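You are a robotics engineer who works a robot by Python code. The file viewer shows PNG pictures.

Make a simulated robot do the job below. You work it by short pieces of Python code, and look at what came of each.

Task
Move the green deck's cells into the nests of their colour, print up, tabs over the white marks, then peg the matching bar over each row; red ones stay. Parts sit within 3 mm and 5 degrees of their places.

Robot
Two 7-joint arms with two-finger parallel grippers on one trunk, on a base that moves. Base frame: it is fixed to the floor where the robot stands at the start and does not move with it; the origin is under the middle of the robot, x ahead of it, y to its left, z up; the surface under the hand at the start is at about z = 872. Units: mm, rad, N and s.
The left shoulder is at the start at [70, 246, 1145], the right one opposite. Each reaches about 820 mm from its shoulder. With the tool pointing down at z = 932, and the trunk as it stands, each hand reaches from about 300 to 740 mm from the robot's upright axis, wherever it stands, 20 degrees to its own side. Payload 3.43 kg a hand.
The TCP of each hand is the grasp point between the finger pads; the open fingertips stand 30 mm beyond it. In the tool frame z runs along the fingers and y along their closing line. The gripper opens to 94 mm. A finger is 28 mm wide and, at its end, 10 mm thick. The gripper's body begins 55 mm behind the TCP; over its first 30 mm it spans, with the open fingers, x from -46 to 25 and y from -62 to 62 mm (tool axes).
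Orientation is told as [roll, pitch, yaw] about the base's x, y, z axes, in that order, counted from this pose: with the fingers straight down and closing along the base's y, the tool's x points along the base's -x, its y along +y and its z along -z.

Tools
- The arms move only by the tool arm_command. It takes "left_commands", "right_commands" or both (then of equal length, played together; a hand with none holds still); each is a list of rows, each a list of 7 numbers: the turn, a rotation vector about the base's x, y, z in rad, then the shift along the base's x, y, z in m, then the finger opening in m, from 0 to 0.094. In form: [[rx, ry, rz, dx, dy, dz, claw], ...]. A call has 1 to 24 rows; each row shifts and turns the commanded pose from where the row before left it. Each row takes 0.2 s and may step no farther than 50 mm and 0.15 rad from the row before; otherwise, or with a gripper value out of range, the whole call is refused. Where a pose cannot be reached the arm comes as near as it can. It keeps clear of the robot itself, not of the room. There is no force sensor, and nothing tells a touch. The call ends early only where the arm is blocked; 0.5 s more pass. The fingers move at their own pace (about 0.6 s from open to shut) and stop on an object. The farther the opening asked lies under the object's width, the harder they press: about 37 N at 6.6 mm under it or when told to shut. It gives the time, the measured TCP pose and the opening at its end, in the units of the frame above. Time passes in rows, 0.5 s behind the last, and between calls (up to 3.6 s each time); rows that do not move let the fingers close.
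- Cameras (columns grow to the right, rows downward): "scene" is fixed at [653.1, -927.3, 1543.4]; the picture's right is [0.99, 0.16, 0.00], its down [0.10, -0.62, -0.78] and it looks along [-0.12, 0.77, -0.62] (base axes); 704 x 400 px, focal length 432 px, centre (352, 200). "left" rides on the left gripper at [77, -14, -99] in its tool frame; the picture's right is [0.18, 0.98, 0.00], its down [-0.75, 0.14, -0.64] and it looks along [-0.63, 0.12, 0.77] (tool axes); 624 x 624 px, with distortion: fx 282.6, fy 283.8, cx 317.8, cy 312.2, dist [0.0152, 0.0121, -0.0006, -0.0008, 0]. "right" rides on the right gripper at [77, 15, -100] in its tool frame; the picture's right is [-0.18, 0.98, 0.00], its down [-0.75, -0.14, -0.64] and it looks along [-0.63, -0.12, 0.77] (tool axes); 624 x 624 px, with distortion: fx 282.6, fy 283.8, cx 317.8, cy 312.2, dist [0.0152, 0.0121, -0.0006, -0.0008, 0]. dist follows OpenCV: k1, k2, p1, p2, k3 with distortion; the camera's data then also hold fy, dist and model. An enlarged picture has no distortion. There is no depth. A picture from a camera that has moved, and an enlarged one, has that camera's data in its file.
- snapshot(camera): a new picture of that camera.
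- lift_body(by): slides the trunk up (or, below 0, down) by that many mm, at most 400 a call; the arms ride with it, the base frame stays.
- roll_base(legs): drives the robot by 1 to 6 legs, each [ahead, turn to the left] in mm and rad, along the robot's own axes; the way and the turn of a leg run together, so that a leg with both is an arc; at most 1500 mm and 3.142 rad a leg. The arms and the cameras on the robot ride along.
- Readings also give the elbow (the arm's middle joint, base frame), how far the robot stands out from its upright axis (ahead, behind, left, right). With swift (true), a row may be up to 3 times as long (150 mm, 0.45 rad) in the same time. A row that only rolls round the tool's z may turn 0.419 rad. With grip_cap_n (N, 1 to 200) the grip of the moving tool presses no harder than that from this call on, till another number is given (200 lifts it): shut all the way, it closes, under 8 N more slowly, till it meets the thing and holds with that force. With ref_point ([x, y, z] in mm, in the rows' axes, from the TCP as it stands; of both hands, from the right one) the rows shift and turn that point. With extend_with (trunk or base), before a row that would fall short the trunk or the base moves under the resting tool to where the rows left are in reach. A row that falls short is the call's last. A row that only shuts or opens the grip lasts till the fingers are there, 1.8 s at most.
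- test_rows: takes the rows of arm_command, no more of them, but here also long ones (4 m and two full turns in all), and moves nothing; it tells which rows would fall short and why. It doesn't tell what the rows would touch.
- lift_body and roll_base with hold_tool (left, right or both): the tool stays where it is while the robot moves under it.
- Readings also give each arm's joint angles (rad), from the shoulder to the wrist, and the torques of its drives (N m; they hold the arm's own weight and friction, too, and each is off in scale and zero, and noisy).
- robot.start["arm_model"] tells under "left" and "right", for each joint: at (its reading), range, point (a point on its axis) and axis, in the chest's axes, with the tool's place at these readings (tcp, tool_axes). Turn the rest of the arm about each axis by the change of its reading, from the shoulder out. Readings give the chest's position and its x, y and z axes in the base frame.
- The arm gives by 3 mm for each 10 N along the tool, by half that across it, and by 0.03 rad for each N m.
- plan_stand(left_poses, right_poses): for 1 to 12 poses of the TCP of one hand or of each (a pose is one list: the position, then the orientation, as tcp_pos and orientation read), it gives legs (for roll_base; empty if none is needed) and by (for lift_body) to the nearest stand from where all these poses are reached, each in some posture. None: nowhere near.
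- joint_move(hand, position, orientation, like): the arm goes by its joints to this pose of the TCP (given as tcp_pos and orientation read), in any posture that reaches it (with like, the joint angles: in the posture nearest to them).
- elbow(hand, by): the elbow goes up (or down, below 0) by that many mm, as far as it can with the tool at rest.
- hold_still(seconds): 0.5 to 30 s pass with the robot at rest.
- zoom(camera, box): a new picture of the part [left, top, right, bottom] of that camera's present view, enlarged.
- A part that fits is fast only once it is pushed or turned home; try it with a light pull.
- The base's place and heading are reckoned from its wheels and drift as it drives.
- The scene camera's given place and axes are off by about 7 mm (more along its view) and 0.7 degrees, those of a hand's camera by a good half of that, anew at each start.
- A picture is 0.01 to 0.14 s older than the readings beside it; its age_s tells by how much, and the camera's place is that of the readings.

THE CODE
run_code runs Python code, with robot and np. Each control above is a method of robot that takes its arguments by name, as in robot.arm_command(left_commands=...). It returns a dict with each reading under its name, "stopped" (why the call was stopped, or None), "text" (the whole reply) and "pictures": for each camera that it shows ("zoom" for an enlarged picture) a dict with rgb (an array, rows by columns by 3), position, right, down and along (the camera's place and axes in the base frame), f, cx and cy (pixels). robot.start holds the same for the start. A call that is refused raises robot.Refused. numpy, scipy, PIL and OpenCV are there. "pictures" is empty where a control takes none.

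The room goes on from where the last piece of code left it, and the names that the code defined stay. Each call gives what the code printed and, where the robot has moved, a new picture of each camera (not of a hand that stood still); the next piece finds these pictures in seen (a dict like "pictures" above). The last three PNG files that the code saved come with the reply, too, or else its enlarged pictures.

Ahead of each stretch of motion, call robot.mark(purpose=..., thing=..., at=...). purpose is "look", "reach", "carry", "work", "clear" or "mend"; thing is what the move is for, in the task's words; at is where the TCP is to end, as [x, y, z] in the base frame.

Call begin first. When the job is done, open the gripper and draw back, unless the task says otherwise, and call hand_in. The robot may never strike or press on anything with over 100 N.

Request:
begin()

```text
The code runs in /workdir/runs/start0.
clock: 0.0
left_tcp_pos: [499.1, 220.9, 1159.9]
left_orientation: [-0.001, 0.0, 0.001]
left_gripper_width: 94.0
left_joint angles: [2.7, 0.529, 0.604, 1.613, -0.138, -1.738, 1.077]
left_joint torques: [12.84, -1.89, 6.06, -6.11, -0.05, 0.01, 0.07]
left_elbow: [204.4, 376.2, 1365.3]
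right_tcp_pos: [385.5, -174.0, 1137.5]
right_orientation: [0.0, -0.002, 0.003]
right_gripper_width: 93.9
right_joint angles: [2.855, 0.7, 0.73, 2.066, -0.213, -1.674, 1.379]
right_joint torques: [6.65, -2.18, 7.43, -4.88, 0.05, -0.04, -0.11]
right_elbow: [154.8, -422.3, 1364.2]
trunk travel left (down, up): [-725.0, 115.0]
robot x, y, heading: [1.2, -1.6, -0.005]
stands out: [558.0, 272.0, 457.0, 495.0]
chest position: [-0.7, -0.4, 1146.0]
chest axes: [[1.0, 0.0, -0.0001], [0.0, 1.0, 0.0], [0.0001, 0.0, 1.0]]
at 0 s; pictures: scene, right, left
```

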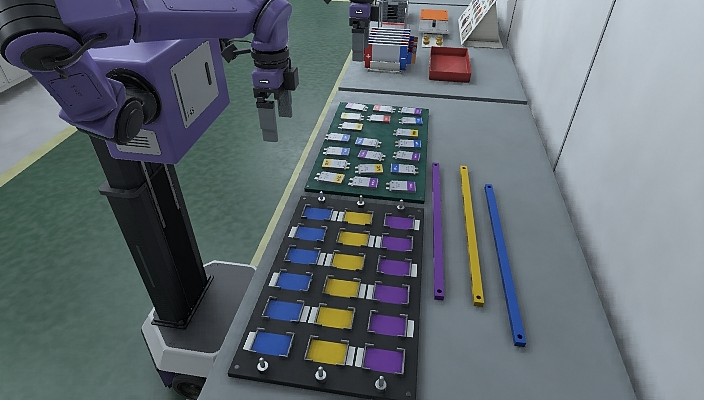

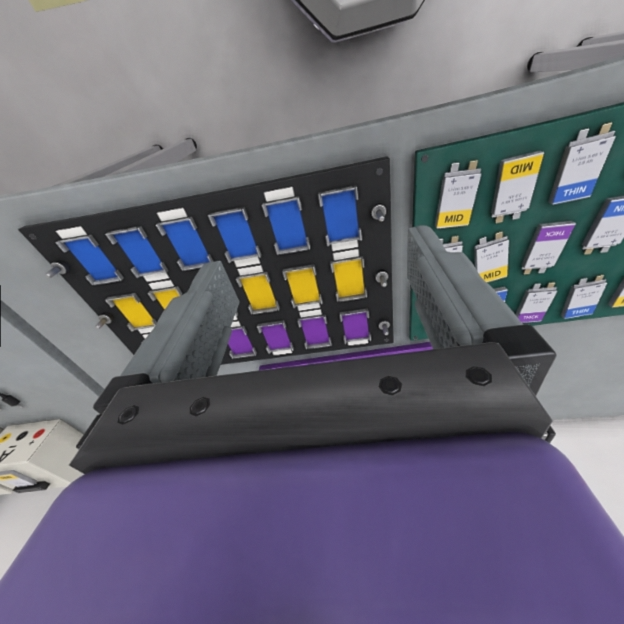

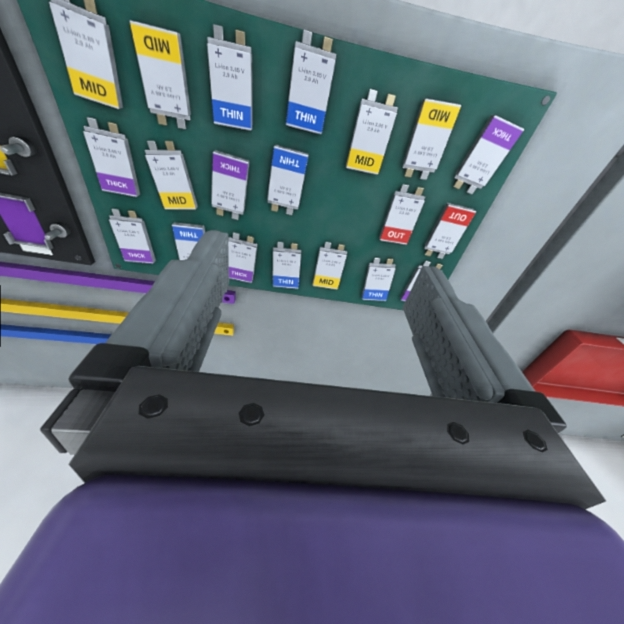

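```python
from PIL import Image
import cv2, json
print(robot.start.keys())
for k,v in robot.start.items():
    if k not in ('pictures','text'): print(k, v)
for c,p in robot.start['pictures'].items():
    print(c, {k:(v if k!='rgb' else v.shape) for k,v in p.items()})
z1=robot.zoom(camera='scene', box=[290,90,450,210])
z2=robot.zoom(camera='scene', box=[215,185,445,400])
for z in (z1,z2):
    print({k:(v if k!='rgb' else v.shape) for k,v in z['pictures']['zoom'].items()})
```

```text
dict_keys(['stopped', 'text', 'clock', 'left_tcp_pos', 'left_orientation', 'left_gripper_width', 'left_joint angles', 'left_joint torques', 'left_elbow', 'right_tcp_pos', 'right_orientation', 'right_gripper_width', 'right_joint angles', 'right_joint torques', 'right_elbow', 'trunk travel left (down, up)', 'robot x, y, heading', 'stands out', 'chest position', 'chest axes', 'pictures', 'arm_model'])
stopped None
clock 0.0
left_tcp_pos [499.1, 220.9, 1159.9]
left_orientation [-0.001, 0.0, 0.001]
left_gripper_width 94.0
left_joint angles [2.7, 0.529, 0.604, 1.613, -0.138, -1.738, 1.077]
left_joint torques [12.84, -1.89, 6.06, -6.11, -0.05, 0.01, 0.07]
left_elbow [204.4, 376.2, 1365.3]
right_tcp_pos [385.5, -174.0, 1137.5]
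right_orientation [0.0, -0.002, 0.003]
right_gripper_width 93.9
right_joint angles [2.855, 0.7, 0.73, 2.066, -0.213, -1.674, 1.379]
right_joint torques [6.65, -2.18, 7.43, -4.88, 0.05, -0.04, -0.11]
right_elbow [154.8, -422.3, 1364.2]
trunk travel left (down, up) [-725.0, 115.0]
robot x, y, heading [1.2, -1.6, -0.005]
stands out [558.0, 272.0, 457.0, 495.0]
chest position [-0.7, -0.4, 1146.0]
chest axes [[1.0, 0.0, -0.0001], [0.0, 1.0, 0.0], [0.0001, 0.0, 1.0]]
arm_model {'left': {'at': [2.70037, 0.52831, 0.60458, 1.61199, -0.13788, -1.73852, 1.07669], 'range': [[-1.15192, 2.96706], [-0.40143, 2.56563], [-2.56563, 2.56563], [0.03491, 2.51327], [-2.86234, 2.86234], [-2.86234, 2.86234], [-3.00197, 3.00197]], 'point': [[69.9, 177.1, 0.1], [69.9, 246.3, 0.1], [101.9, 290.1, 67.9], [202.3, 377.7, 223.5], [305.3, 337.3, 233.2], [498.7, 221.0, 204.9], [498.8, 221.0, 149.9]], 'axis': [[0.0, -1.0, 0.0], [-0.9043, 0.0, 0.427], [-0.3687, -0.5041, -0.781], [0.3369, 0.7105, -0.6177], [-0.8504, 0.5113, 0.1242], [-0.7624, -0.4112, 0.4996], [-0.0008, 0.0001, 1.0]], 'slides': [False, False, False, False, False, False, False], 'tcp': [498.9, 221.0, 14.9], 'tool_axes': [[-1.0, -0.0007, -0.0008], [-0.0007, 1.0, -0.0001], [0.0008, -0.0001, -1.0]]}, 'right': {'at': [2.85571, 0.7004, 0.72972, 2.06717, -0.2131, -1.6736, 1.37829], 'range': [[-1.15192, 2.96706], [-0.40143, 2.56563], [-2.56563, 2.56563], [0.03491, 2.51327], [-2.86234, 2.86234], [-2.86234, 2.86234], [-3.00197, 3.00197]], 'point': [[69.9, -177.1, 0.1], [69.9, -246.3, 0.1], [88.6, -302.3, 63.8], [157.1, -417.8, 218.5], [242.2, -346.6, 222.1], [386.1, -174.8, 183.0], [386.2, -174.8, 128.0]], 'axis': [[0.0, -1.0, 0.0], [0.9595, 0.0, -0.2818], [0.2155, -0.6445, 0.7336], [-0.5042, 0.5699, 0.6488], [0.6327, 0.7551, -0.1717], [0.8508, -0.164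, -0.4992], [0.0013, 0.001, -1.0]], 'slides': [False, False, False, False, False, False, False], 'tcp': [386.4, -174.6, -7.0], 'tool_axes': [[-1.0, -0.0014, -0.0013], [-0.0014, 1.0, 0.001], [0.0013, 0.001, -1.0]]}}
scene {'position': array([ 653.1, -927.3, 1543.4]), 'right': array([0.9877, 0.1564, 0.    ]), 'down': array([ 0.0976, -0.6165, -0.7813]), 'along': array([-0.1222,  0.7716, -0.6242]), 'f': 431.6, 'cx': 352.0, 'cy': 200.0, 'age_s': 0.036, 'rgb': (400, 704, 3)}
right {'position': array([ 308.5, -160.5, 1237.6]), 'right': array([0.1825, 0.9832, 0.0015]), 'down': array([ 0.7531, -0.1408,  0.6427]), 'along': array([ 0.632 , -0.1161, -0.7662]), 'f': 282.6, 'cx': 317.8, 'cy': 312.2, 'fy': 283.8, 'dist': array([ 0.0152,  0.0121, -0.0006, -0.0008,  0.    ]), 'model': 'radial', 'age_s': 0.044, 'rgb': (624, 624, 3)}
left {'position': array([ 422.6,  206.6, 1258.4]), 'right': array([-1.849e-01,  9.828e-01, -3.000e-04]), 'down': array([0.7524, 0.1418, 0.6433]), 'along': array([ 0.6322,  0.1188, -0.7656]), 'f': 282.6, 'cx': 317.8, 'cy': 312.2, 'fy': 283.8, 'dist': array([ 0.0152,  0.0121, -0.0006, -0.0008,  0.    ]), 'model': 'radial', 'age_s': 0.025, 'rgb': (624, 624, 3)}
{'position': array([ 653.1, -927.3, 1543.4]), 'right': array([0.9877, 0.1564, 0.    ]), 'down': array([ 0.0976, -0.6165, -0.7813]), 'along': array([-0.1222,  0.7716, -0.6242]), 'f': 1438.8, 'cx': 292.0, 'cy': 366.7, 'age_s': 0.036, 'rgb': (400, 704, 3)}
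{'position': array([ 653.1, -927.3, 1543.4]), 'right': array([0.9877, 0.1564, 0.    ]), 'down': array([ 0.0976, -0.6165, -0.7813]), 'along': array([-0.1222,  0.7716, -0.6242]), 'f': 803.1, 'cx': 392.9, 'cy': 27.9, 'age_s': 0.036, 'rgb': (400, 704, 3)}
at 0 s; pictures: 002_zoom.png, 003_zoom.png
```

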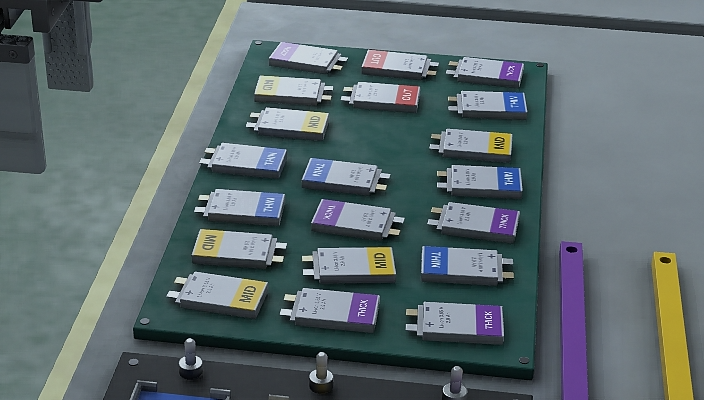

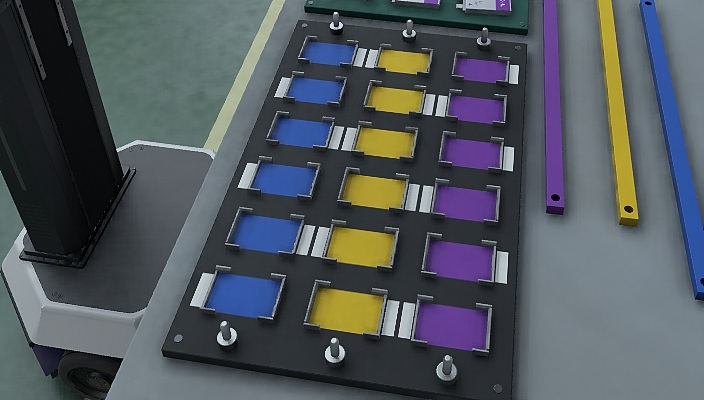

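```python
import os
def save(p,name):
    Image.fromarray(p['rgb']).save(name)
Z={}
def zoom(cam,box,name=None):
    z=robot.zoom(camera=cam, box=[int(b) for b in box])['pictures']['zoom']
    if name: Z[name]=z
    return z
zoom('scene',[235,290,353,390],'a')
zoom('scene',[320,300,438,400],'b')
zoom('scene',[305,160,425,228],'c')
for k in 'abc': print({a:b for a,b in Z[k].items() if a!='rgb'})
```

```text
{'position': array([ 653.1, -927.3, 1543.4]), 'right': array([0.9877, 0.1564, 0.    ]), 'down': array([ 0.0976, -0.6165, -0.7813]), 'along': array([-0.1222,  0.7716, -0.6242]), 'f': 1726.6, 'cx': 584.0, 'cy': -360.0, 'age_s': 0.036}
{'position': array([ 653.1, -927.3, 1543.4]), 'right': array([0.9877, 0.1564, 0.    ]), 'down': array([ 0.0976, -0.6165, -0.7813]), 'along': array([-0.1222,  0.7716, -0.6242]), 'f': 1726.6, 'cx': 244.0, 'cy': -400.0, 'age_s': 0.036}
{'position': array([ 653.1, -927.3, 1543.4]), 'right': array([0.9877, 0.1564, 0.    ]), 'down': array([ 0.0976, -0.6165, -0.7813]), 'along': array([-0.1222,  0.7716, -0.6242]), 'f': 2532.3, 'cx': 275.7, 'cy': 235.2, 'age_s': 0.036}
at 0 s; pictures: 004_zoom.png, 005_zoom.png, 006_zoom.png
```

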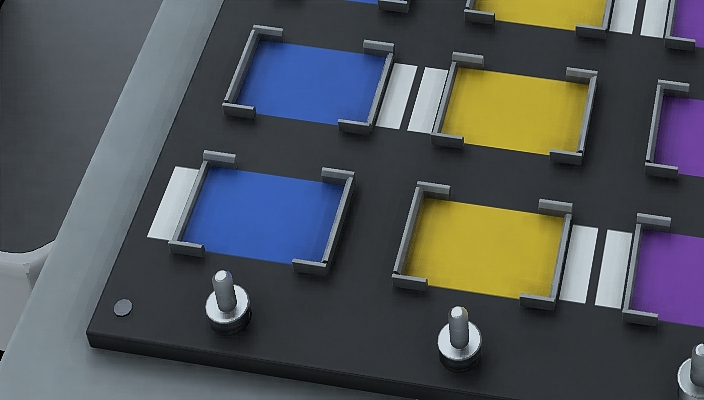

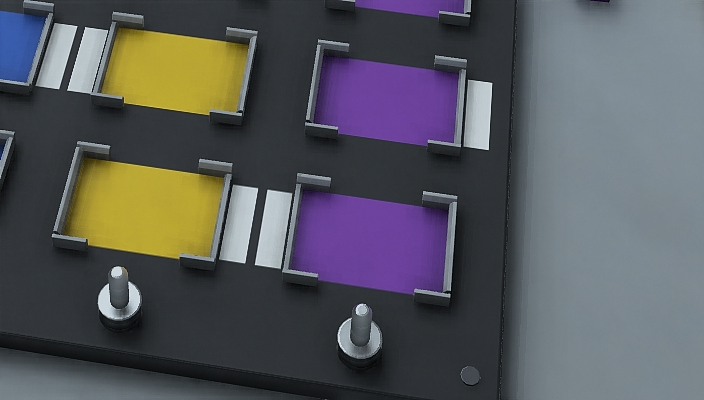

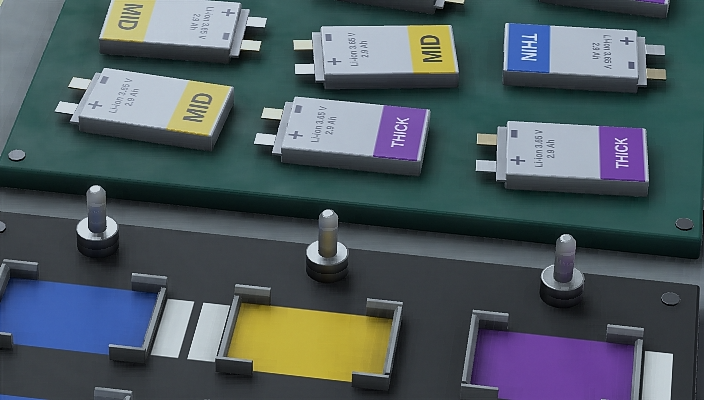

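```python
zoom('left',[30,0,330,300],'l1')
zoom('left',[260,20,560,320],'l2')
zoom('right',[200,140,420,360],'r1')
for k in ['l1','l2','r1']: print({a:(b if a!='rgb' else b.shape) for a,b in Z[k].items() })
```

```text
{'position': array([ 422.6,  206.6, 1258.4]), 'right': array([-1.849e-01,  9.828e-01, -3.000e-04]), 'down': array([0.7524, 0.1418, 0.6433]), 'along': array([ 0.6322,  0.1188, -0.7656]), 'f': 604.1, 'cx': 597.9, 'cy': 645.5, 'age_s': 0.025, 'rgb': (624, 624, 3)}
{'position': array([ 422.6,  206.6, 1258.4]), 'right': array([-1.849e-01,  9.828e-01, -3.000e-04]), 'down': array([0.7524, 0.1418, 0.6433]), 'along': array([ 0.6322,  0.1188, -0.7656]), 'f': 595.0, 'cx': 121.4, 'cy': 600.8, 'age_s': 0.025, 'rgb': (624, 624, 3)}
{'position': array([ 308.5, -160.5, 1237.6]), 'right': array([0.1825, 0.9832, 0.0015]), 'down': array([ 0.7531, -0.1408,  0.6427]), 'along': array([ 0.632 , -0.1161, -0.7662]), 'f': 804.0, 'cx': 333.5, 'cy': 486.2, 'age_s': 0.044, 'rgb': (624, 624, 3)}
at 0 s; pictures: 007_zoom.png, 008_zoom.png, 009_zoom.png
```

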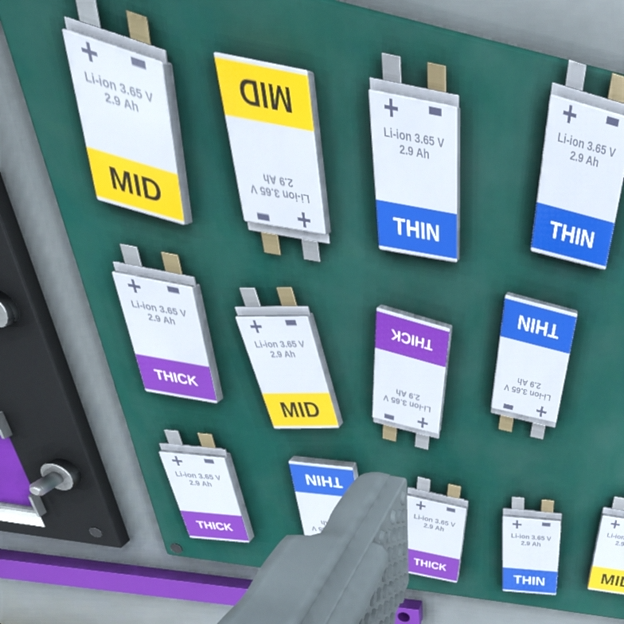

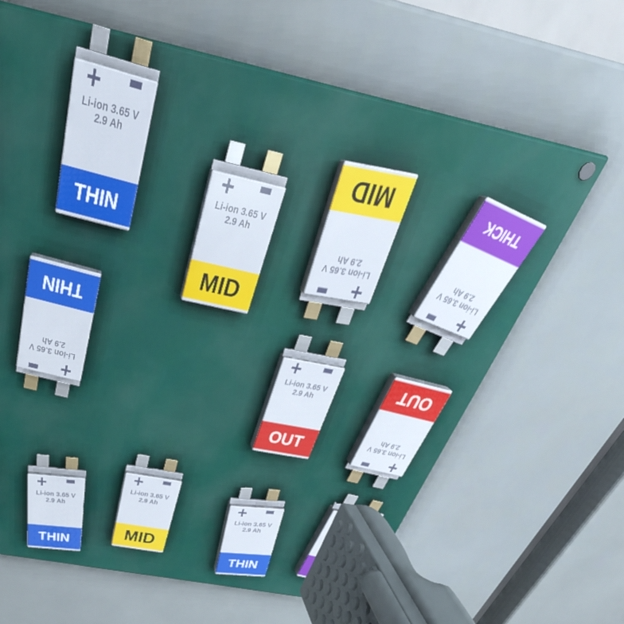

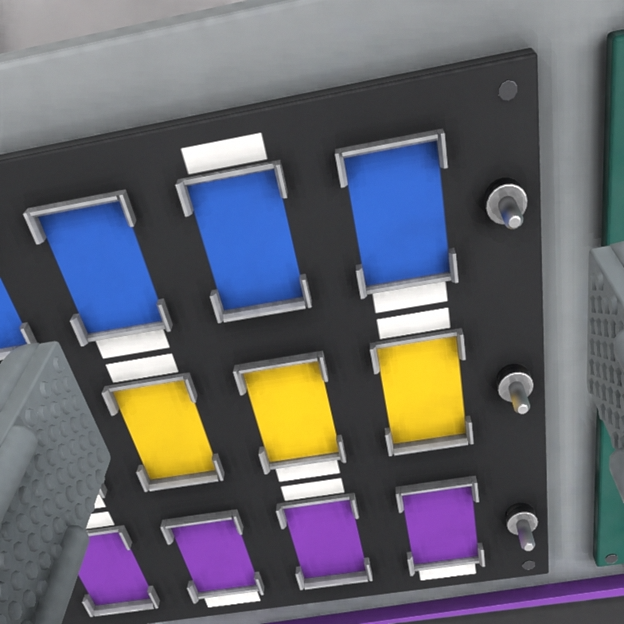

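```python
from scipy.spatial.transform import Rotation as Rot
from scipy.optimize import least_squares
def camR(p): return np.array([p['right'],p['down'],p['along']],float)
def proj(p,P):
    P=np.asarray(P,float); sh=P.shape[:-1]
    q=(P.reshape(-1,3)-p['position'])@camR(p).T
    x=q[:,0]/q[:,2]; y=q[:,1]/q[:,2]
    if 'dist' in p and p['dist'] is not None:
        k1,k2,p1,p2,k3=p['dist']; r2=x*x+y*y; d=1+k1*r2+k2*r2*r2+k3*r2**3
        x,y=x*d+2*p1*x*y+p2*(r2+2*x*x), y*d+p1*(r2+2*y*y)+2*p2*x*y
    return np.stack([p['f']*x+p['cx'],p.get('fy',p['f'])*y+p['cy']],-1).reshape(sh+(2,))
def ray(p,uv):
    uv=np.asarray(uv,float).reshape(-1,2)
    x=(uv[:,0]-p['cx'])/p['f']; y=(uv[:,1]-p['cy'])/p.get('fy',p['f'])
    if 'dist' in p and p['dist'] is not None:
        k1,k2,p1,p2,k3=p['dist']; x0,y0=x.copy(),y.copy()
        for i in range(20):
            r2=x*x+y*y; d=1+k1*r2+k2*r2*r2+k3*r2**3
            x,y=(x0-(2*p1*x*y+p2*(r2+2*x*x)))/d,(y0-(p1*(r2+2*y*y)+2*p2*x*y))/d
    d=np.stack([x,y,np.ones_like(x)],-1)@camR(p)
    return d/np.linalg.norm(d,axis=1,keepdims=True)
def onz(p,uv,z):
    d=ray(p,uv); t=(z-p['position'][2])/d[:,2]
    return p['position']+d*t[:,None]
def ortho(p,z,x0,x1,y0,y1,s=2.0):
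    # image: rows = x increasing downward, cols = y increasing right (view from above, robot on top)
    xs=np.arange(x0,x1,1/s); ys=np.arange(y0,y1,1/s)
    X,Y=np.meshgrid(xs,ys,indexing='ij')
    uv=proj(p,np.stack([X,Y,np.full_like(X,z)],-1)).astype(np.float32)
    return cv2.remap(p['rgb'],uv[...,0]-0.5,uv[...,1]-0.5,cv2.INTER_CUBIC)
def grid(img,x0,y0,s,step=50):
    img=img.copy()
    for x in np.arange(np.ceil(x0/step)*step,x0+img.shape[0]/s,step):
        r=int(round((x-x0)*s)); cv2.line(img,(0,r),(12,r),(255,0,0),1); cv2.putText(img,str(int(x)),(14,r+4),0,0.4,(255,0,0),1)
    for y in np.arange(np.ceil(y0/step)*step,y0+img.shape[1]/s,step):
        c=int(round((y-y0)*s)); cv2.line(img,(c,0),(c,12),(255,0,0),1); cv2.putText(img,str(int(y)),(c-12,24),0,0.4,(255,0,0),1)
    return img
S0=robot.start['pictures']
for c in ['scene','left','right']:
    Image.fromarray(grid(ortho(S0[c],880,330,850,-600,450,1.2),330,-600,1.2)).save(f'o_{c}.png')
```

```text
at 0 s; pictures: o_scene.png, o_left.png, o_right.png
```

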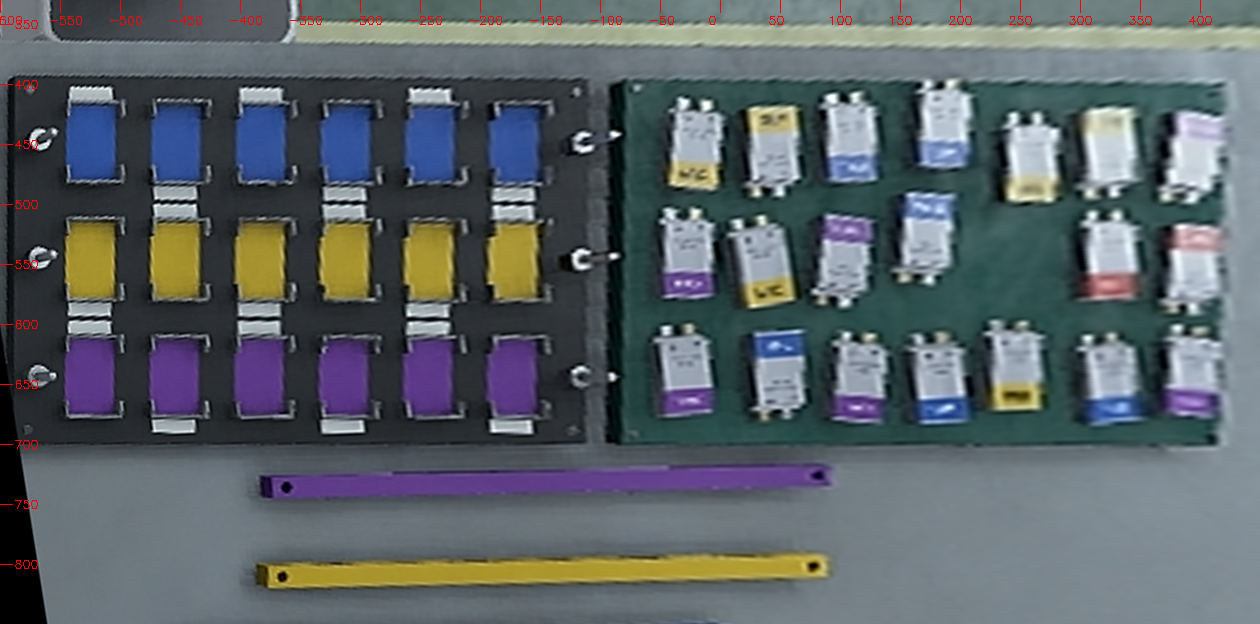

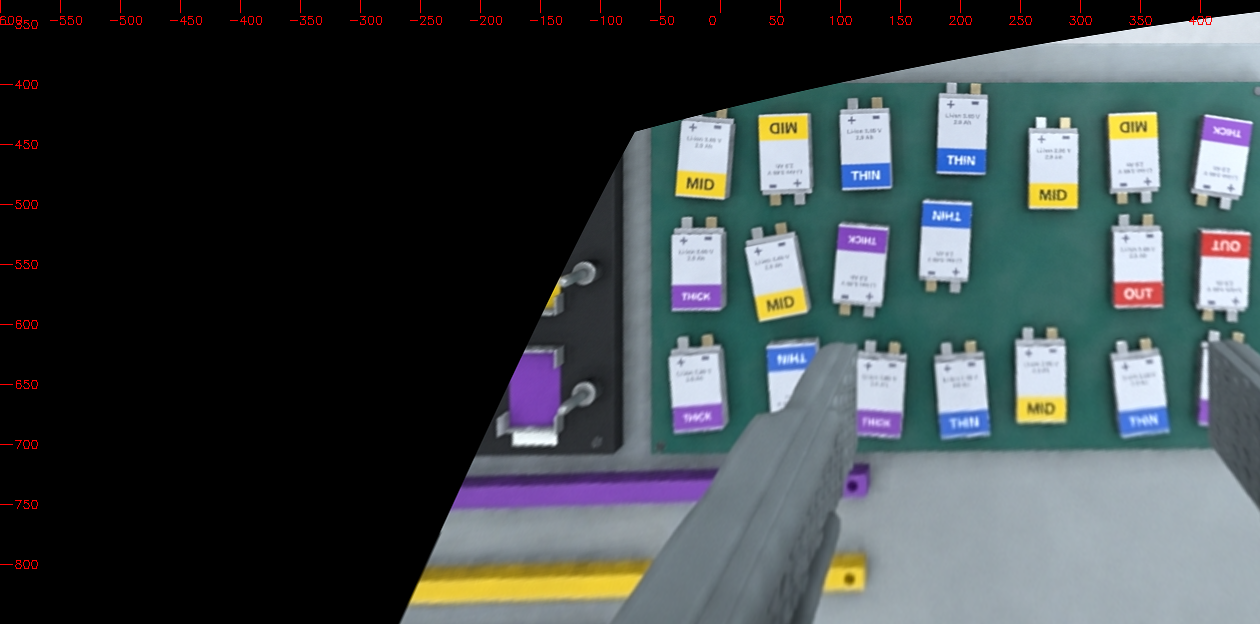

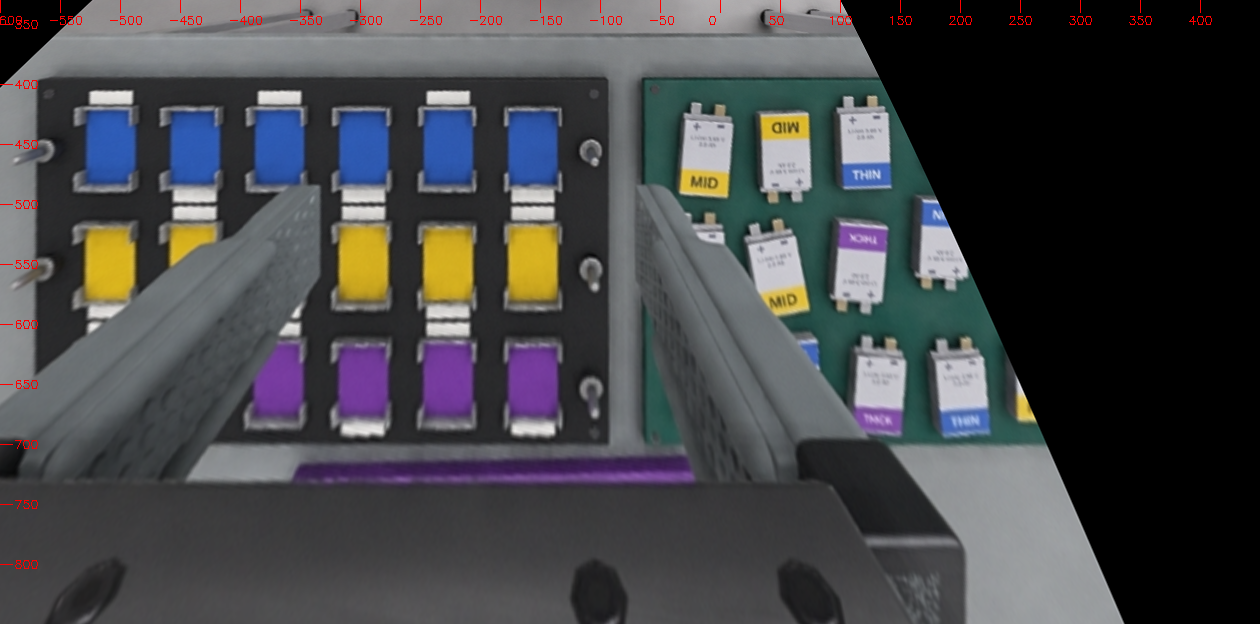

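```python
import time
def tiles(cam,box,zf=5.0):
    W,H=(704,400) if cam=='scene' else (624,624)
    w,h=int(W/zf),int(H/zf)
    l,t,r,b=box
    nx=max(1,int(np.ceil((r-l-w)/(w*0.85)))+1); ny=max(1,int(np.ceil((b-t-h)/(h*0.85)))+1)
    out=[]
    for y in (np.linspace(t,b-h,ny) if ny>1 else [t]):
        for x in (np.linspace(l,r-w,nx) if nx>1 else [l]):
            x=min(max(x,0),W-w); y=min(max(y,0),H-h)
            out.append(zoom(cam,[x,y,x+w,y+h]))
    return out
t0=time.time()
T0={}
T0['scene']=tiles('scene',[222,92,540,400],6)
T0['left']=tiles('left',[0,0,570,350],4)
T0['right']=tiles('right',[10,90,624,390],4)
print({k:len(v) for k,v in T0.items()}, time.time()-t0)
def omosaic(ts,z,x0,x1,y0,y1,s=2.0,fix=None):
    xs=x0+(np.arange(int((x1-x0)*s))+0.5)/s; ys=y0+(np.arange(int((y1-y0)*s))+0.5)/s
    X,Y=np.meshgrid(xs,ys,indexing='ij')
    P=np.stack([X,Y,np.full_like(X,z)],-1)
    out=np.zeros(X.shape+(3,),np.uint8); best=np.full(X.shape,0.0)
    for p in ts:
        if fix is not None: p=fix(p)
        uv=proj(p,P).astype(np.float32); H,W=p['rgb'].shape[:2]
        sc=np.minimum(np.minimum(uv[...,0],W-uv[...,0]),np.minimum(uv[...,1],H-uv[...,1]))
        sc[((P-p['position'])@p['along'])<=0]=-1
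        m=sc>best
        if m.any():
            im=cv2.remap(p['rgb'],uv[...,0]-0.5,uv[...,1]-0.5,cv2.INTER_LINEAR)
            out[m]=im[m]; best[m]=sc[m]
    return out
Image.fromarray(grid(omosaic(T0['scene'],865,350,950,-620,450,1.4),350,-620,1.4)).save('o_scene.png')
```

```text
{'scene': 24, 'left': 15, 'right': 15} 60.25899338722229
at 0 s; pictures: o_scene.png
```

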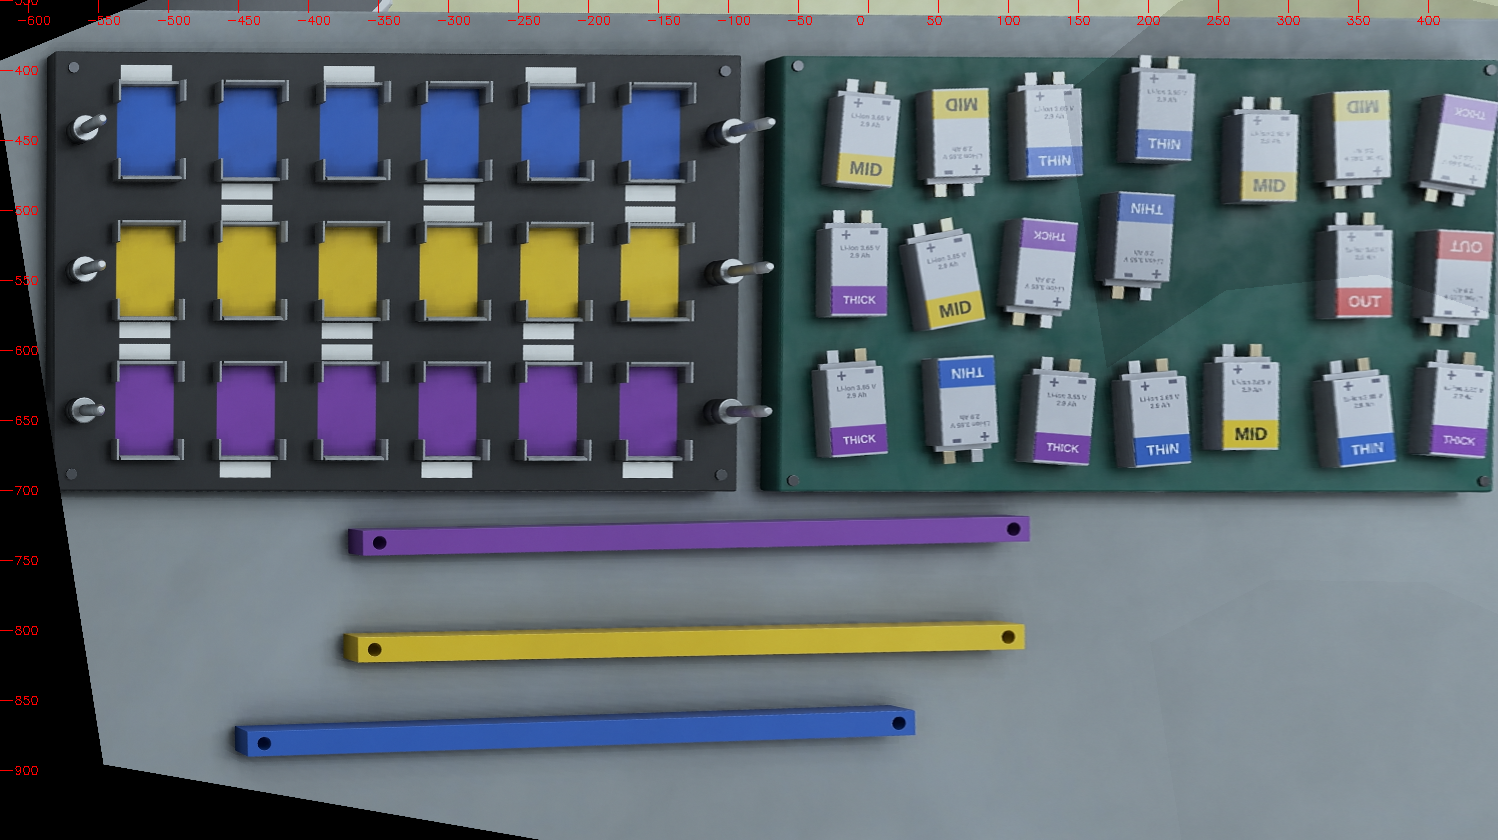

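```python
Image.fromarray(grid(omosaic(T0['left'],872,380,930,-200,480,2.0),380,-200,2.0)).save('o_left.png')
Image.fromarray(grid(omosaic(T0['right'],872,380,750,-600,260,1.8),380,-600,1.8)).save('o_right.png')
```

```text
at 0 s; pictures: o_left.png, o_right.png
```

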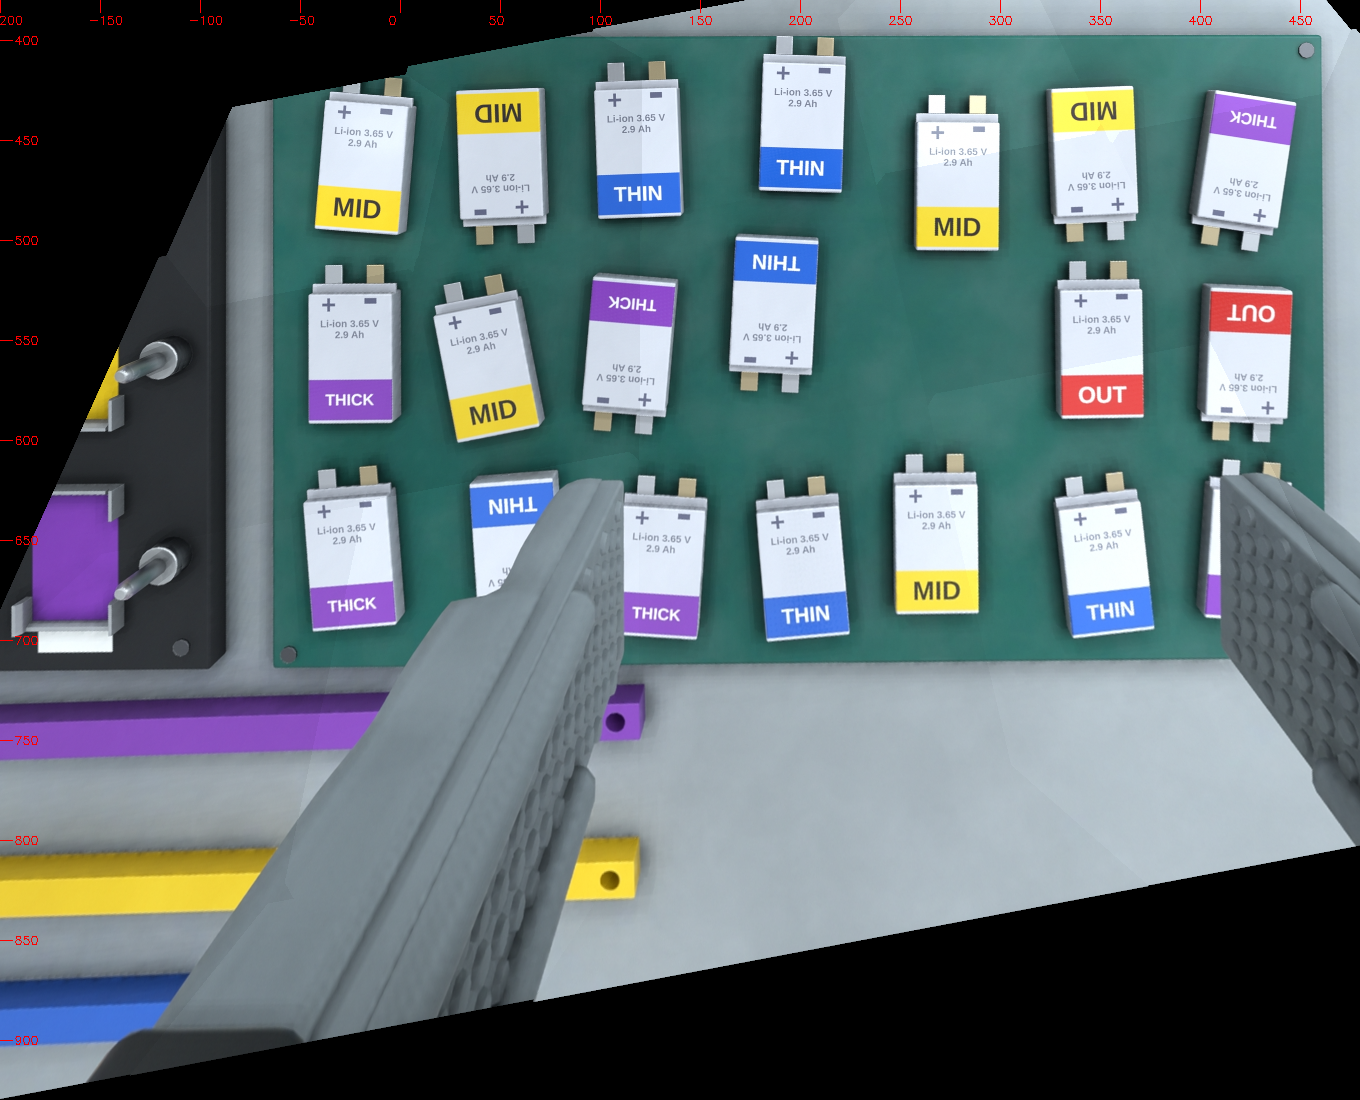

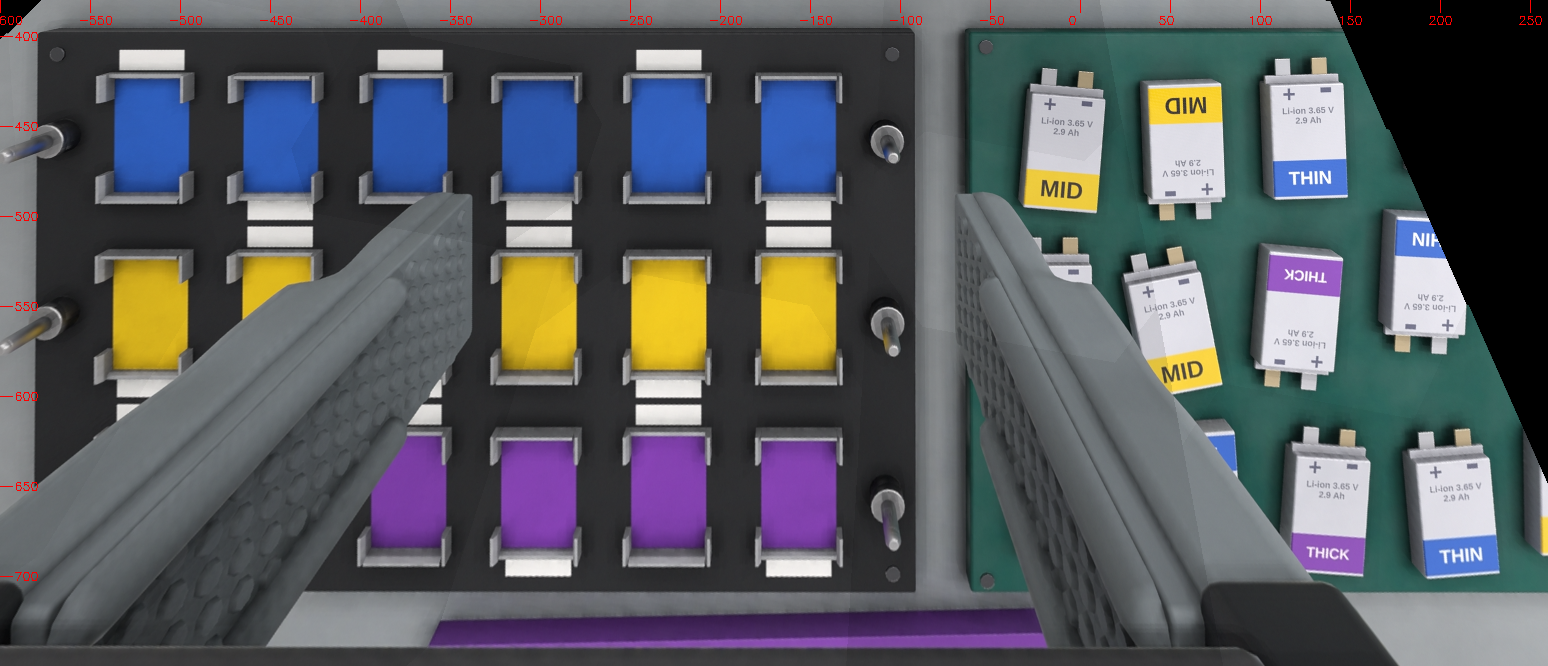

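```python
from scipy import ndimage as ndi
def patch(ts,z,cx,cy,hx,hy,s=5.0,fix=None):
    return omosaic(ts,z,cx-hx,cx+hx,cy-hy,cy+hy,s,fix),(cx-hx,cy-hy,s)
def colmask(img,col):
    hsv=cv2.cvtColor(img,cv2.COLOR_RGB2HSV).astype(int); h,s,v=hsv[...,0],hsv[...,1],hsv[...,2]
    if col=='B': return (h>100)&(h<120)&(s>75)&(v>90)
    if col=='Y': return (h>18)&(h<36)&(s>75)&(v>110)
    if col=='P': return (h>125)&(h<150)&(s>55)&(v>90)
    if col=='R': return ((h<8)|(h>170))&(s>60)&(v>90)
    if col=='W': return (s<40)&(v>170)
def blobs(img,org,col,amin,amax):
    x0,y0,s=org
    m=colmask(img,col).astype(np.uint8)
    m=cv2.morphologyEx(m,cv2.MORPH_OPEN,np.ones((3,3),np.uint8))
    cs,_=cv2.findContours(m,cv2.RETR_EXTERNAL,cv2.CHAIN_APPROX_NONE)
    out=[]
    for c in cs:
        hull=cv2.convexHull(c); M=cv2.moments(hull)
        a=M['m00']/s/s
        if a<amin or a>amax: continue
        (u,v),(w,h),ang=cv2.minAreaRect(c)
        if w<h: w,h,ang=h,w,ang-90
        ang=(ang+90)%180-90
        out.append(dict(col=col,x=x0+(M['m01']/M['m00']+.5)/s,y=y0+(M['m10']/M['m00']+.5)/s,w=(w+1)/s,h=(h+1)/s,yaw=-ang,fill=M['m00']/(w*h)))
    return out
B0={}
for cam,z in (('scene',865),('left',872),('right',872)):
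    img=omosaic(T0[cam],z,380,720,-600,480,4.0); org=(380,-600,4.0)
    L=[]
    for col in 'BYPR': L+=[b for b in blobs(img,org,col,500,1100) if b['y']>-70]
    L+=[b for b in blobs(img,org,'W',250,520) if b['y']<-100]
    for b in L: b['z']=z
    B0[cam]=L
    print(cam)
    for b in sorted(L,key=lambda b:(b['col'],b['y'])): print('  ',b['col'],*[f"{b[k]:.2f}" for k in ('x','y','w','h','yaw','fill')])
```

```text
scene
   B 616.39 70.33 41.95 20.46 3.58 0.99
   B 464.91 133.09 42.10 20.01 1.79 0.99
   B 499.02 198.66 41.72 20.01 -3.34 0.99
   B 671.18 210.21 41.86 20.43 4.61 0.99
   B 452.84 211.76 41.41 19.96 -2.37 0.99
   B 670.69 356.31 42.61 20.35 6.01 0.99
   P 564.25 -6.74 40.50 20.00 -0.00 0.99
   P 663.99 -6.71 40.49 20.40 4.22 0.99
   P 518.58 128.76 39.88 20.01 -5.39 0.99
   P 669.85 138.31 40.43 20.39 -4.29 0.99
   P 664.56 421.41 40.17 20.28 -4.57 0.99
   R 565.49 353.87 40.25 19.50 -0.00 0.99
   R 526.20 425.03 37.66 18.82 -2.49 0.96
   W 601.11 -516.64 36.25 10.75 -0.00 1.00
   W 586.92 -516.53 36.00 9.25 -0.00 0.99
   W 402.08 -515.32 36.25 11.25 -0.00 0.99
   W 686.23 -445.14 36.25 10.00 -0.00 0.95
   W 501.93 -443.70 36.25 11.25 -0.00 0.99
   W 487.91 -443.53 36.06 9.17 -0.56 0.98
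   W 601.42 -372.20 35.75 10.75 -0.00 0.99
   W 587.56 -372.17 36.04 8.78 -0.41 0.98
   W 402.86 -370.53 36.00 11.25 -0.00 0.99
   W 686.12 -300.96 35.75 10.50 -0.00 0.98
   W 488.50 -299.43 36.00 9.25 -0.00 0.97
   W 502.49 -299.30 36.00 11.00 -0.00 0.99
   W 601.86 -228.31 35.75 10.75 -0.00 1.00
   W 587.34 -228.26 35.75 10.00 -0.00 0.98
   W 403.71 -226.48 36.03 11.29 -0.47 0.99
   W 686.25 -157.39 35.25 10.50 -0.00 0.99
   W 503.13 -155.56 35.50 11.25 -0.00 0.99
   W 488.49 -155.55 35.52 10.59 -0.63 0.97
   Y 470.68 -2.11 39.76 19.43 -4.56 0.99
   Y 570.82 62.28 40.82 19.82 10.75 0.99
   Y 424.77 65.32 39.23 19.03 1.26 0.98
   Y 659.91 273.26 40.00 19.75 -0.00 0.99
left
   B 632.29 54.73 42.61 20.68 4.18 0.92
   B 476.95 119.41 41.96 20.57 2.12 0.99
   B 511.24 187.98 42.27 20.52 -2.86 1.00
   B 464.04 200.51 42.14 20.47 -1.85 1.00
   B 687.46 203.24 42.78 20.69 5.19 0.99
   B 685.41 355.48 42.37 20.50 6.47 0.99
   P 579.91 -24.67 42.05 20.69 0.50 0.99
   P 682.44 -23.44 42.18 20.73 4.71 0.99
   P 531.86 116.15 41.90 20.64 -4.76 1.00
   P 687.12 130.52 38.27 20.68 -3.71 0.98
   P 439.73 426.24 41.27 20.28 -8.75 1.00
   R 577.49 351.15 41.68 20.38 0.75 0.99
   R 536.48 425.36 41.52 20.37 -2.49 0.99
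   Y 484.21 -21.03 42.10 20.51 -4.47 1.00
   Y 585.92 47.00 42.15 20.48 11.22 1.00
   Y 436.54 49.12 41.87 20.46 2.01 1.00
   Y 675.35 268.50 41.86 20.35 0.82 0.99
   Y 493.53 278.73 41.66 20.33 -0.49 0.99
   Y 435.53 346.58 41.50 20.21 2.20 1.00
right
   B 478.91 128.00 41.56 20.22 1.80 0.99
   B 688.70 211.79 41.93 20.42 4.50 0.99
   P 533.27 124.79 41.55 20.33 -5.16 0.99
   P 687.12 138.54 41.64 20.51 -4.25 0.93
   W 413.24 -515.54 36.00 11.00 -0.00 1.00
   W 496.89 -444.63 36.00 10.50 -0.00 0.97
   W 511.49 -444.38 36.25 11.00 -0.00 1.00
   W 413.24 -372.11 35.75 11.00 -0.00 1.00
   W 694.75 -300.77 36.50 11.25 -0.00 0.97
   W 511.49 -300.49 36.00 11.00 -0.00 1.00
   W 497.12 -300.34 36.07 10.40 -0.70 0.97
   W 595.36 -228.71 36.25 12.00 -0.00 0.93
   W 610.47 -228.60 36.25 11.00 -0.00 0.99
   W 413.25 -228.38 35.75 11.00 -0.00 1.00
   W 496.89 -156.28 36.00 10.75 -0.00 1.00
   W 511.61 -156.25 36.00 11.25 -0.00 1.00
   W 694.85 -156.08 36.32 11.46 -0.48 0.96
   Y 485.39 -10.24 41.57 20.35 -4.76 0.99
   Y 438.63 58.43 41.42 20.35 1.85 0.99
   Y 585.42 59.89 39.12 20.48 10.93 0.89
at 0 s; pictures: none, as the robot has not moved
```

```python
def disk(ts,z,cx,cy,r=8,dark=False,fix=None,s=10.):
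    img,(x0,y0,s)=patch(ts,z,cx,cy,r,r,s,fix)
    g=cv2.GaussianBlur(img.astype(np.float32).max(2) if dark else img[...,0].astype(np.float32),(0,0),2)
    n=g.shape[0]; c=g[n//2-8:n//2+8,n//2-8:n//2+8].mean()
    yy,xx=np.mgrid[:n,:n]; rr=np.hypot(yy-n/2,xx-n/2)/s
    bg=np.median(g[(rr>r-2)&(rr<r-0.5)])
    m=(g<(c+bg)/2) if dark else (g>(c+bg)/2)
    lab,k=ndi.label(m); m=ndi.binary_fill_holes(lab==lab[n//2,n//2])
    i,j=ndi.center_of_mass(m)
    return x0+(i+.5)/s,y0+(j+.5)/s,2*np.sqrt(m.sum()/np.pi)/s
def sxy(u,v): return 350+v/1.4,-620+u/1.4
def lxy(u,v): return 380+v/2,-200+u/2
def rxy(u,v): return 380+v/1.8,-600+u/1.8
man={'scene':(865,sxy,dict(n00=(74,67),n01=(725,71),n10=(71,474),n11=(721,475),g00=(798,65),g01=(1491,70),g10=(793,481),g11=(1484,481),hP0=(379,542),hP1=(1013,528),hY0=(374,649),hY1=(1008,636),hB0=(264,743),hB1=(898,722))),
 'left':(872,lxy,dict(n11=(181,648),g10=(289,654),g01=(1306,50),hP1=(615,722),hY1=(610,880))),
 'right':(872,rxy,dict(n00=(57,54),n01=(892,54),n11=(892,574),g00=(985,47),g10=(987,581)))}
OBS=[]
for cam,(z,f,d) in man.items():
    for k,uv in d.items():
        x,y=f(*uv); x,y,dia=disk(T0[cam],z,x,y,7.5,dark=k[0]=='h')
        print(cam,k,round(x,2),round(y,2),round(dia,2))
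        OBS.append((cam,k,np.array([x,y,z])))
# name blobs
CELL0={1:('Y',455,-12),2:('Y',455,53),3:('B',455,120),4:('B',441,200),5:('Y',470,278),6:('Y',455,345),7:('P',460,420),8:('P',555,-18),9:('Y',560,48),10:('P',550,117),11:('B',530,188),12:('P',655,-20),13:('B',650,62),14:('P',660,135),15:('B',660,202),16:('Y',650,268),17:('B',660,350),18:('P',655,420),19:('R',550,348),20:('R',555,420)}
for cam,L in B0.items():
    for b in L:
        if b['fill']<0.975 : continue
        if b['col']=='W':
            if b['h']<10.7: continue
            j=int(round((-156-b['y'])/72)); xs=np.array([413,497,511.5,595.5,610.5,695])-(9.5 if cam=='scene' else 0)
            k=f"w{np.argmin(abs(xs-b['x']))}_{j}"
        else:
            if b['w']<39.5 or (cam=='left' and b['w']<41): continue
            i=min([i for i in CELL0 if CELL0[i][0]==b['col']],key=lambda i:np.hypot(CELL0[i][1]-b['x'],CELL0[i][2]-b['y']))
            k=f"c{b['col']}{i}"
        OBS.append((cam,k,np.array([b['x'],b['y'],b['z']])))
def fixer(d):
    Rm=Rot.from_rotvec(d[3:]).as_matrix()
    def f(p):
        q=dict(p); q['position']=p['position']+d[:3]
        for k in ('right','down','along'): q[k]=Rm@p[k]
        return q
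    return f
names=sorted({k for _,k,_ in OBS})
def grp(k): return {'w':'plate','n':'riv','g':'griv','h':'bar'}.get(k[0],k[:2])
groups=sorted({grp(k) for k in names}); cams=['scene','left','right']
def unpack(v):
    D={c:v[6*i:6*i+6] for i,c in enumerate(cams)}; zz=dict(zip(groups,v[18:18+len(groups)]))
    P={k:np.r_[v[18+len(groups)+2*i:][:2],zz[grp(k)]] for i,k in enumerate(names)}
    return D,zz,P
def res(v):
    D,zz,P=unpack(v); r=[]
    for cam,k,Q in OBS:
        p0=S0[cam]; p=fixer(D[cam])(p0)
        r+=list((proj(p,P[k])-proj(p0,Q))/0.12)
    for c in cams:
        sp,sr=(5,0.008) if c=='scene' else (2.5,0.005)
        r+=list(D[c][:3]/sp)+list(D[c][3:]/sr)
    r.append((zz['riv']-zz['plate']-0.7)/0.5)
    return np.array(r)
v0=np.r_[np.zeros(18),np.full(len(groups),870.),np.concatenate([[Q[:2] for _,kk,Q in OBS if kk==k][0] for k in names])]
sol=least_squares(res,v0,loss='soft_l1')
D0,zz,P0=unpack(sol.x)
print(D0,zz,np.sqrt(np.mean(sol.fun**2)))
cov=np.linalg.inv(sol.jac.T@sol.jac); print(np.sqrt(np.diag(cov))[:18+len(groups)].round(3))
for k in names: print(k,P0[k].round(1))
```

```text
scene n00 397.99 -567.11 7.44
scene n01 400.66 -101.5 7.36
scene n10 688.55 -568.67 7.68
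scene n11 689.12 -104.33 7.73
scene g00 396.93 -49.61 7.31
scene g01 399.76 445.62 7.13
scene g10 693.18 -52.8 7.72
scene g11 693.64 443.62 9.83
scene hP0 737.7 -348.82 9.49
scene hP1 727.91 104.03 9.29
scene hY0 814.01 -352.35 9.52
scene hY1 804.99 100.22 9.25
scene hB0 881.07 -431.24 9.37
scene hB1 866.52 22.11 9.27
left n11 704.1 -109.64 8.33
left g10 707.7 -56.03 8.23
left g01 405.04 453.45 7.44
left hP1 741.11 107.78 9.43
left hY1 820.19 105.05 9.48
right n00 410.22 -568.42 8.11
right n01 410.13 -104.18 7.73
right n11 699.29 -103.84 8.34
right g00 406.06 -52.05 7.57
right g10 703.53 -51.27 8.17
{'scene': array([ 3.24018865e+00, -2.37416463e+00, -7.94192334e-01,  9.82098219e-03,
       -6.57530122e-03,  2.14770520e-03]), 'left': array([-0.73232572, -1.6183315 , -2.58392026,  0.00831296,  0.00396861,
       -0.00272105]), 'right': array([ 2.33447486e-02,  2.90482663e+00,  3.30026840e+00, -1.95231117e-03,
        7.05590470e-03, -1.82020273e-04])} {'bar': np.float64(873.7209008939594), 'cB': np.float64(881.705870418464), 'cP': np.float64(881.5448258292928), 'cR': np.float64(881.4071343017928), 'cY': np.float64(881.6402343727408), 'griv': np.float64(874.1665658036128), 'plate': np.float64(873.0310245491605), 'riv': np.float64(874.0940020523963)} 0.32419726576216934
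[3.605e+00 5.180e+00 3.207e+00 1.000e-03 1.000e-03 3.000e-03 1.961e+00
 2.923e+00 2.917e+00 1.000e-03 2.000e-03 3.000e-03 1.849e+00 2.577e+00
 2.885e+00 1.000e-03 1.000e-03 3.000e-03 3.783e+00 3.750e+00 3.748e+00
 3.793e+00 3.747e+00 3.785e+00 3.783e+00 3.783e+00]
cB11 [506.  189.9 881.7]
cB13 [622.3  62.6 881.7]
cB15 [676.2 204.1 881.7]
cB17 [675.4 351.6 881.7]
cB3 [472.7 123.7 881.7]
cB4 [460.5 202.1 881.7]
cP10 [525.7 120.4 881.5]
cP12 [669.6 -13.7 881.5]
cP14 [675.  131.8 881.5]
cP18 [669.2 417.6 881.5]
cP7 [437.6 421.8 881.5]
cP8 [571.1 -14.9 881.5]
cR19 [571.1 348.  881.4]
cR20 [531.7 420.5 881.4]
cY1 [479.1 -11.3 881.6]
cY16 [665.  267.3 881.6]
cY2 [433.4  56.1 881.6]
cY5 [489.3 277.8 881.6]
cY6 [433.3 344.  881.6]
cY9 [577.3  53.9 881.6]
g00 [403.6 -49.8 874.2]
g01 [403.6 453.4 874.2]
g10 [698.9 -49.8 874.2]
g11 [698.6 455.8 874.2]
hB0 [ 886.6 -428.8  873.7]
hB1 [872.5  28.6 873.7]
hP0 [ 743.7 -347.2  873.7]
hP1 [733.4 110.1 873.7]
hY0 [ 819.8 -350.1  873.7]
hY1 [810.8 107.3 873.7]
n00 [ 407.9 -567.7  874.1]
n01 [ 407.7 -101.9  874.1]
n10 [ 695.1 -567.6  874.1]
n11 [ 694.9 -102.   874.1]
w0_1 [ 411.2 -226.5  873. ]
w0_3 [ 411.2 -371.   873. ]
w0_5 [ 411.2 -515.5  873. ]
w1_0 [ 494.8 -154.1  873. ]
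w2_0 [ 509.5 -154.1  873. ]
w2_2 [ 509.6 -298.8  873. ]
w2_4 [ 509.7 -443.3  873. ]
w4_1 [ 608.2 -226.5  873. ]
w4_3 [ 608.2 -371.1  873. ]
w4_5 [ 608.3 -515.6  873. ]
at 0 s; pictures: none, as the robot has not moved
```

```python
zt=905
cells=[[440,420,zt,0,0,0],[650,420,zt,0,0,0],[650,-20,zt,0,0,0],[455,-12,zt,0,0,0]]
nests=[[453,-154,zt,0,0,0],[453,-515,zt,0,0,0],[652,-154,zt,0,0,0],[652,-515,zt,0,0,0]]
bars=[[738,-118,895,0,0,1.57],[815,-121,895,0,0,1.57],[880,-200,895,0,0,1.57]]
for nm,kw in [('R all',dict(right_poses=cells+nests+bars)),('R cells',dict(right_poses=cells+nests)),('L all',dict(left_poses=cells+nests+bars)),('L cells',dict(left_poses=cells+nests)),('R bars',dict(right_poses=nests+bars))]:
    try:
        r=robot.plan_stand(**kw); print(nm,r['text'])
    except Exception as e: print(nm,e)
zoom('scene',[90,200,330,400]); zoom('right',[100,0,624,230]); 
```

```text
R all legs: None
by: None
R cells legs: None
by: None
L all legs: None
by: None
L cells legs: None
by: None
R bars legs: [[0.0, -0.785], [212.1, 0.0], [0.0, 1.309]]
by: 100.0
at 0 s; pictures: scene, 069_zoom.png, 070_zoom.png
```

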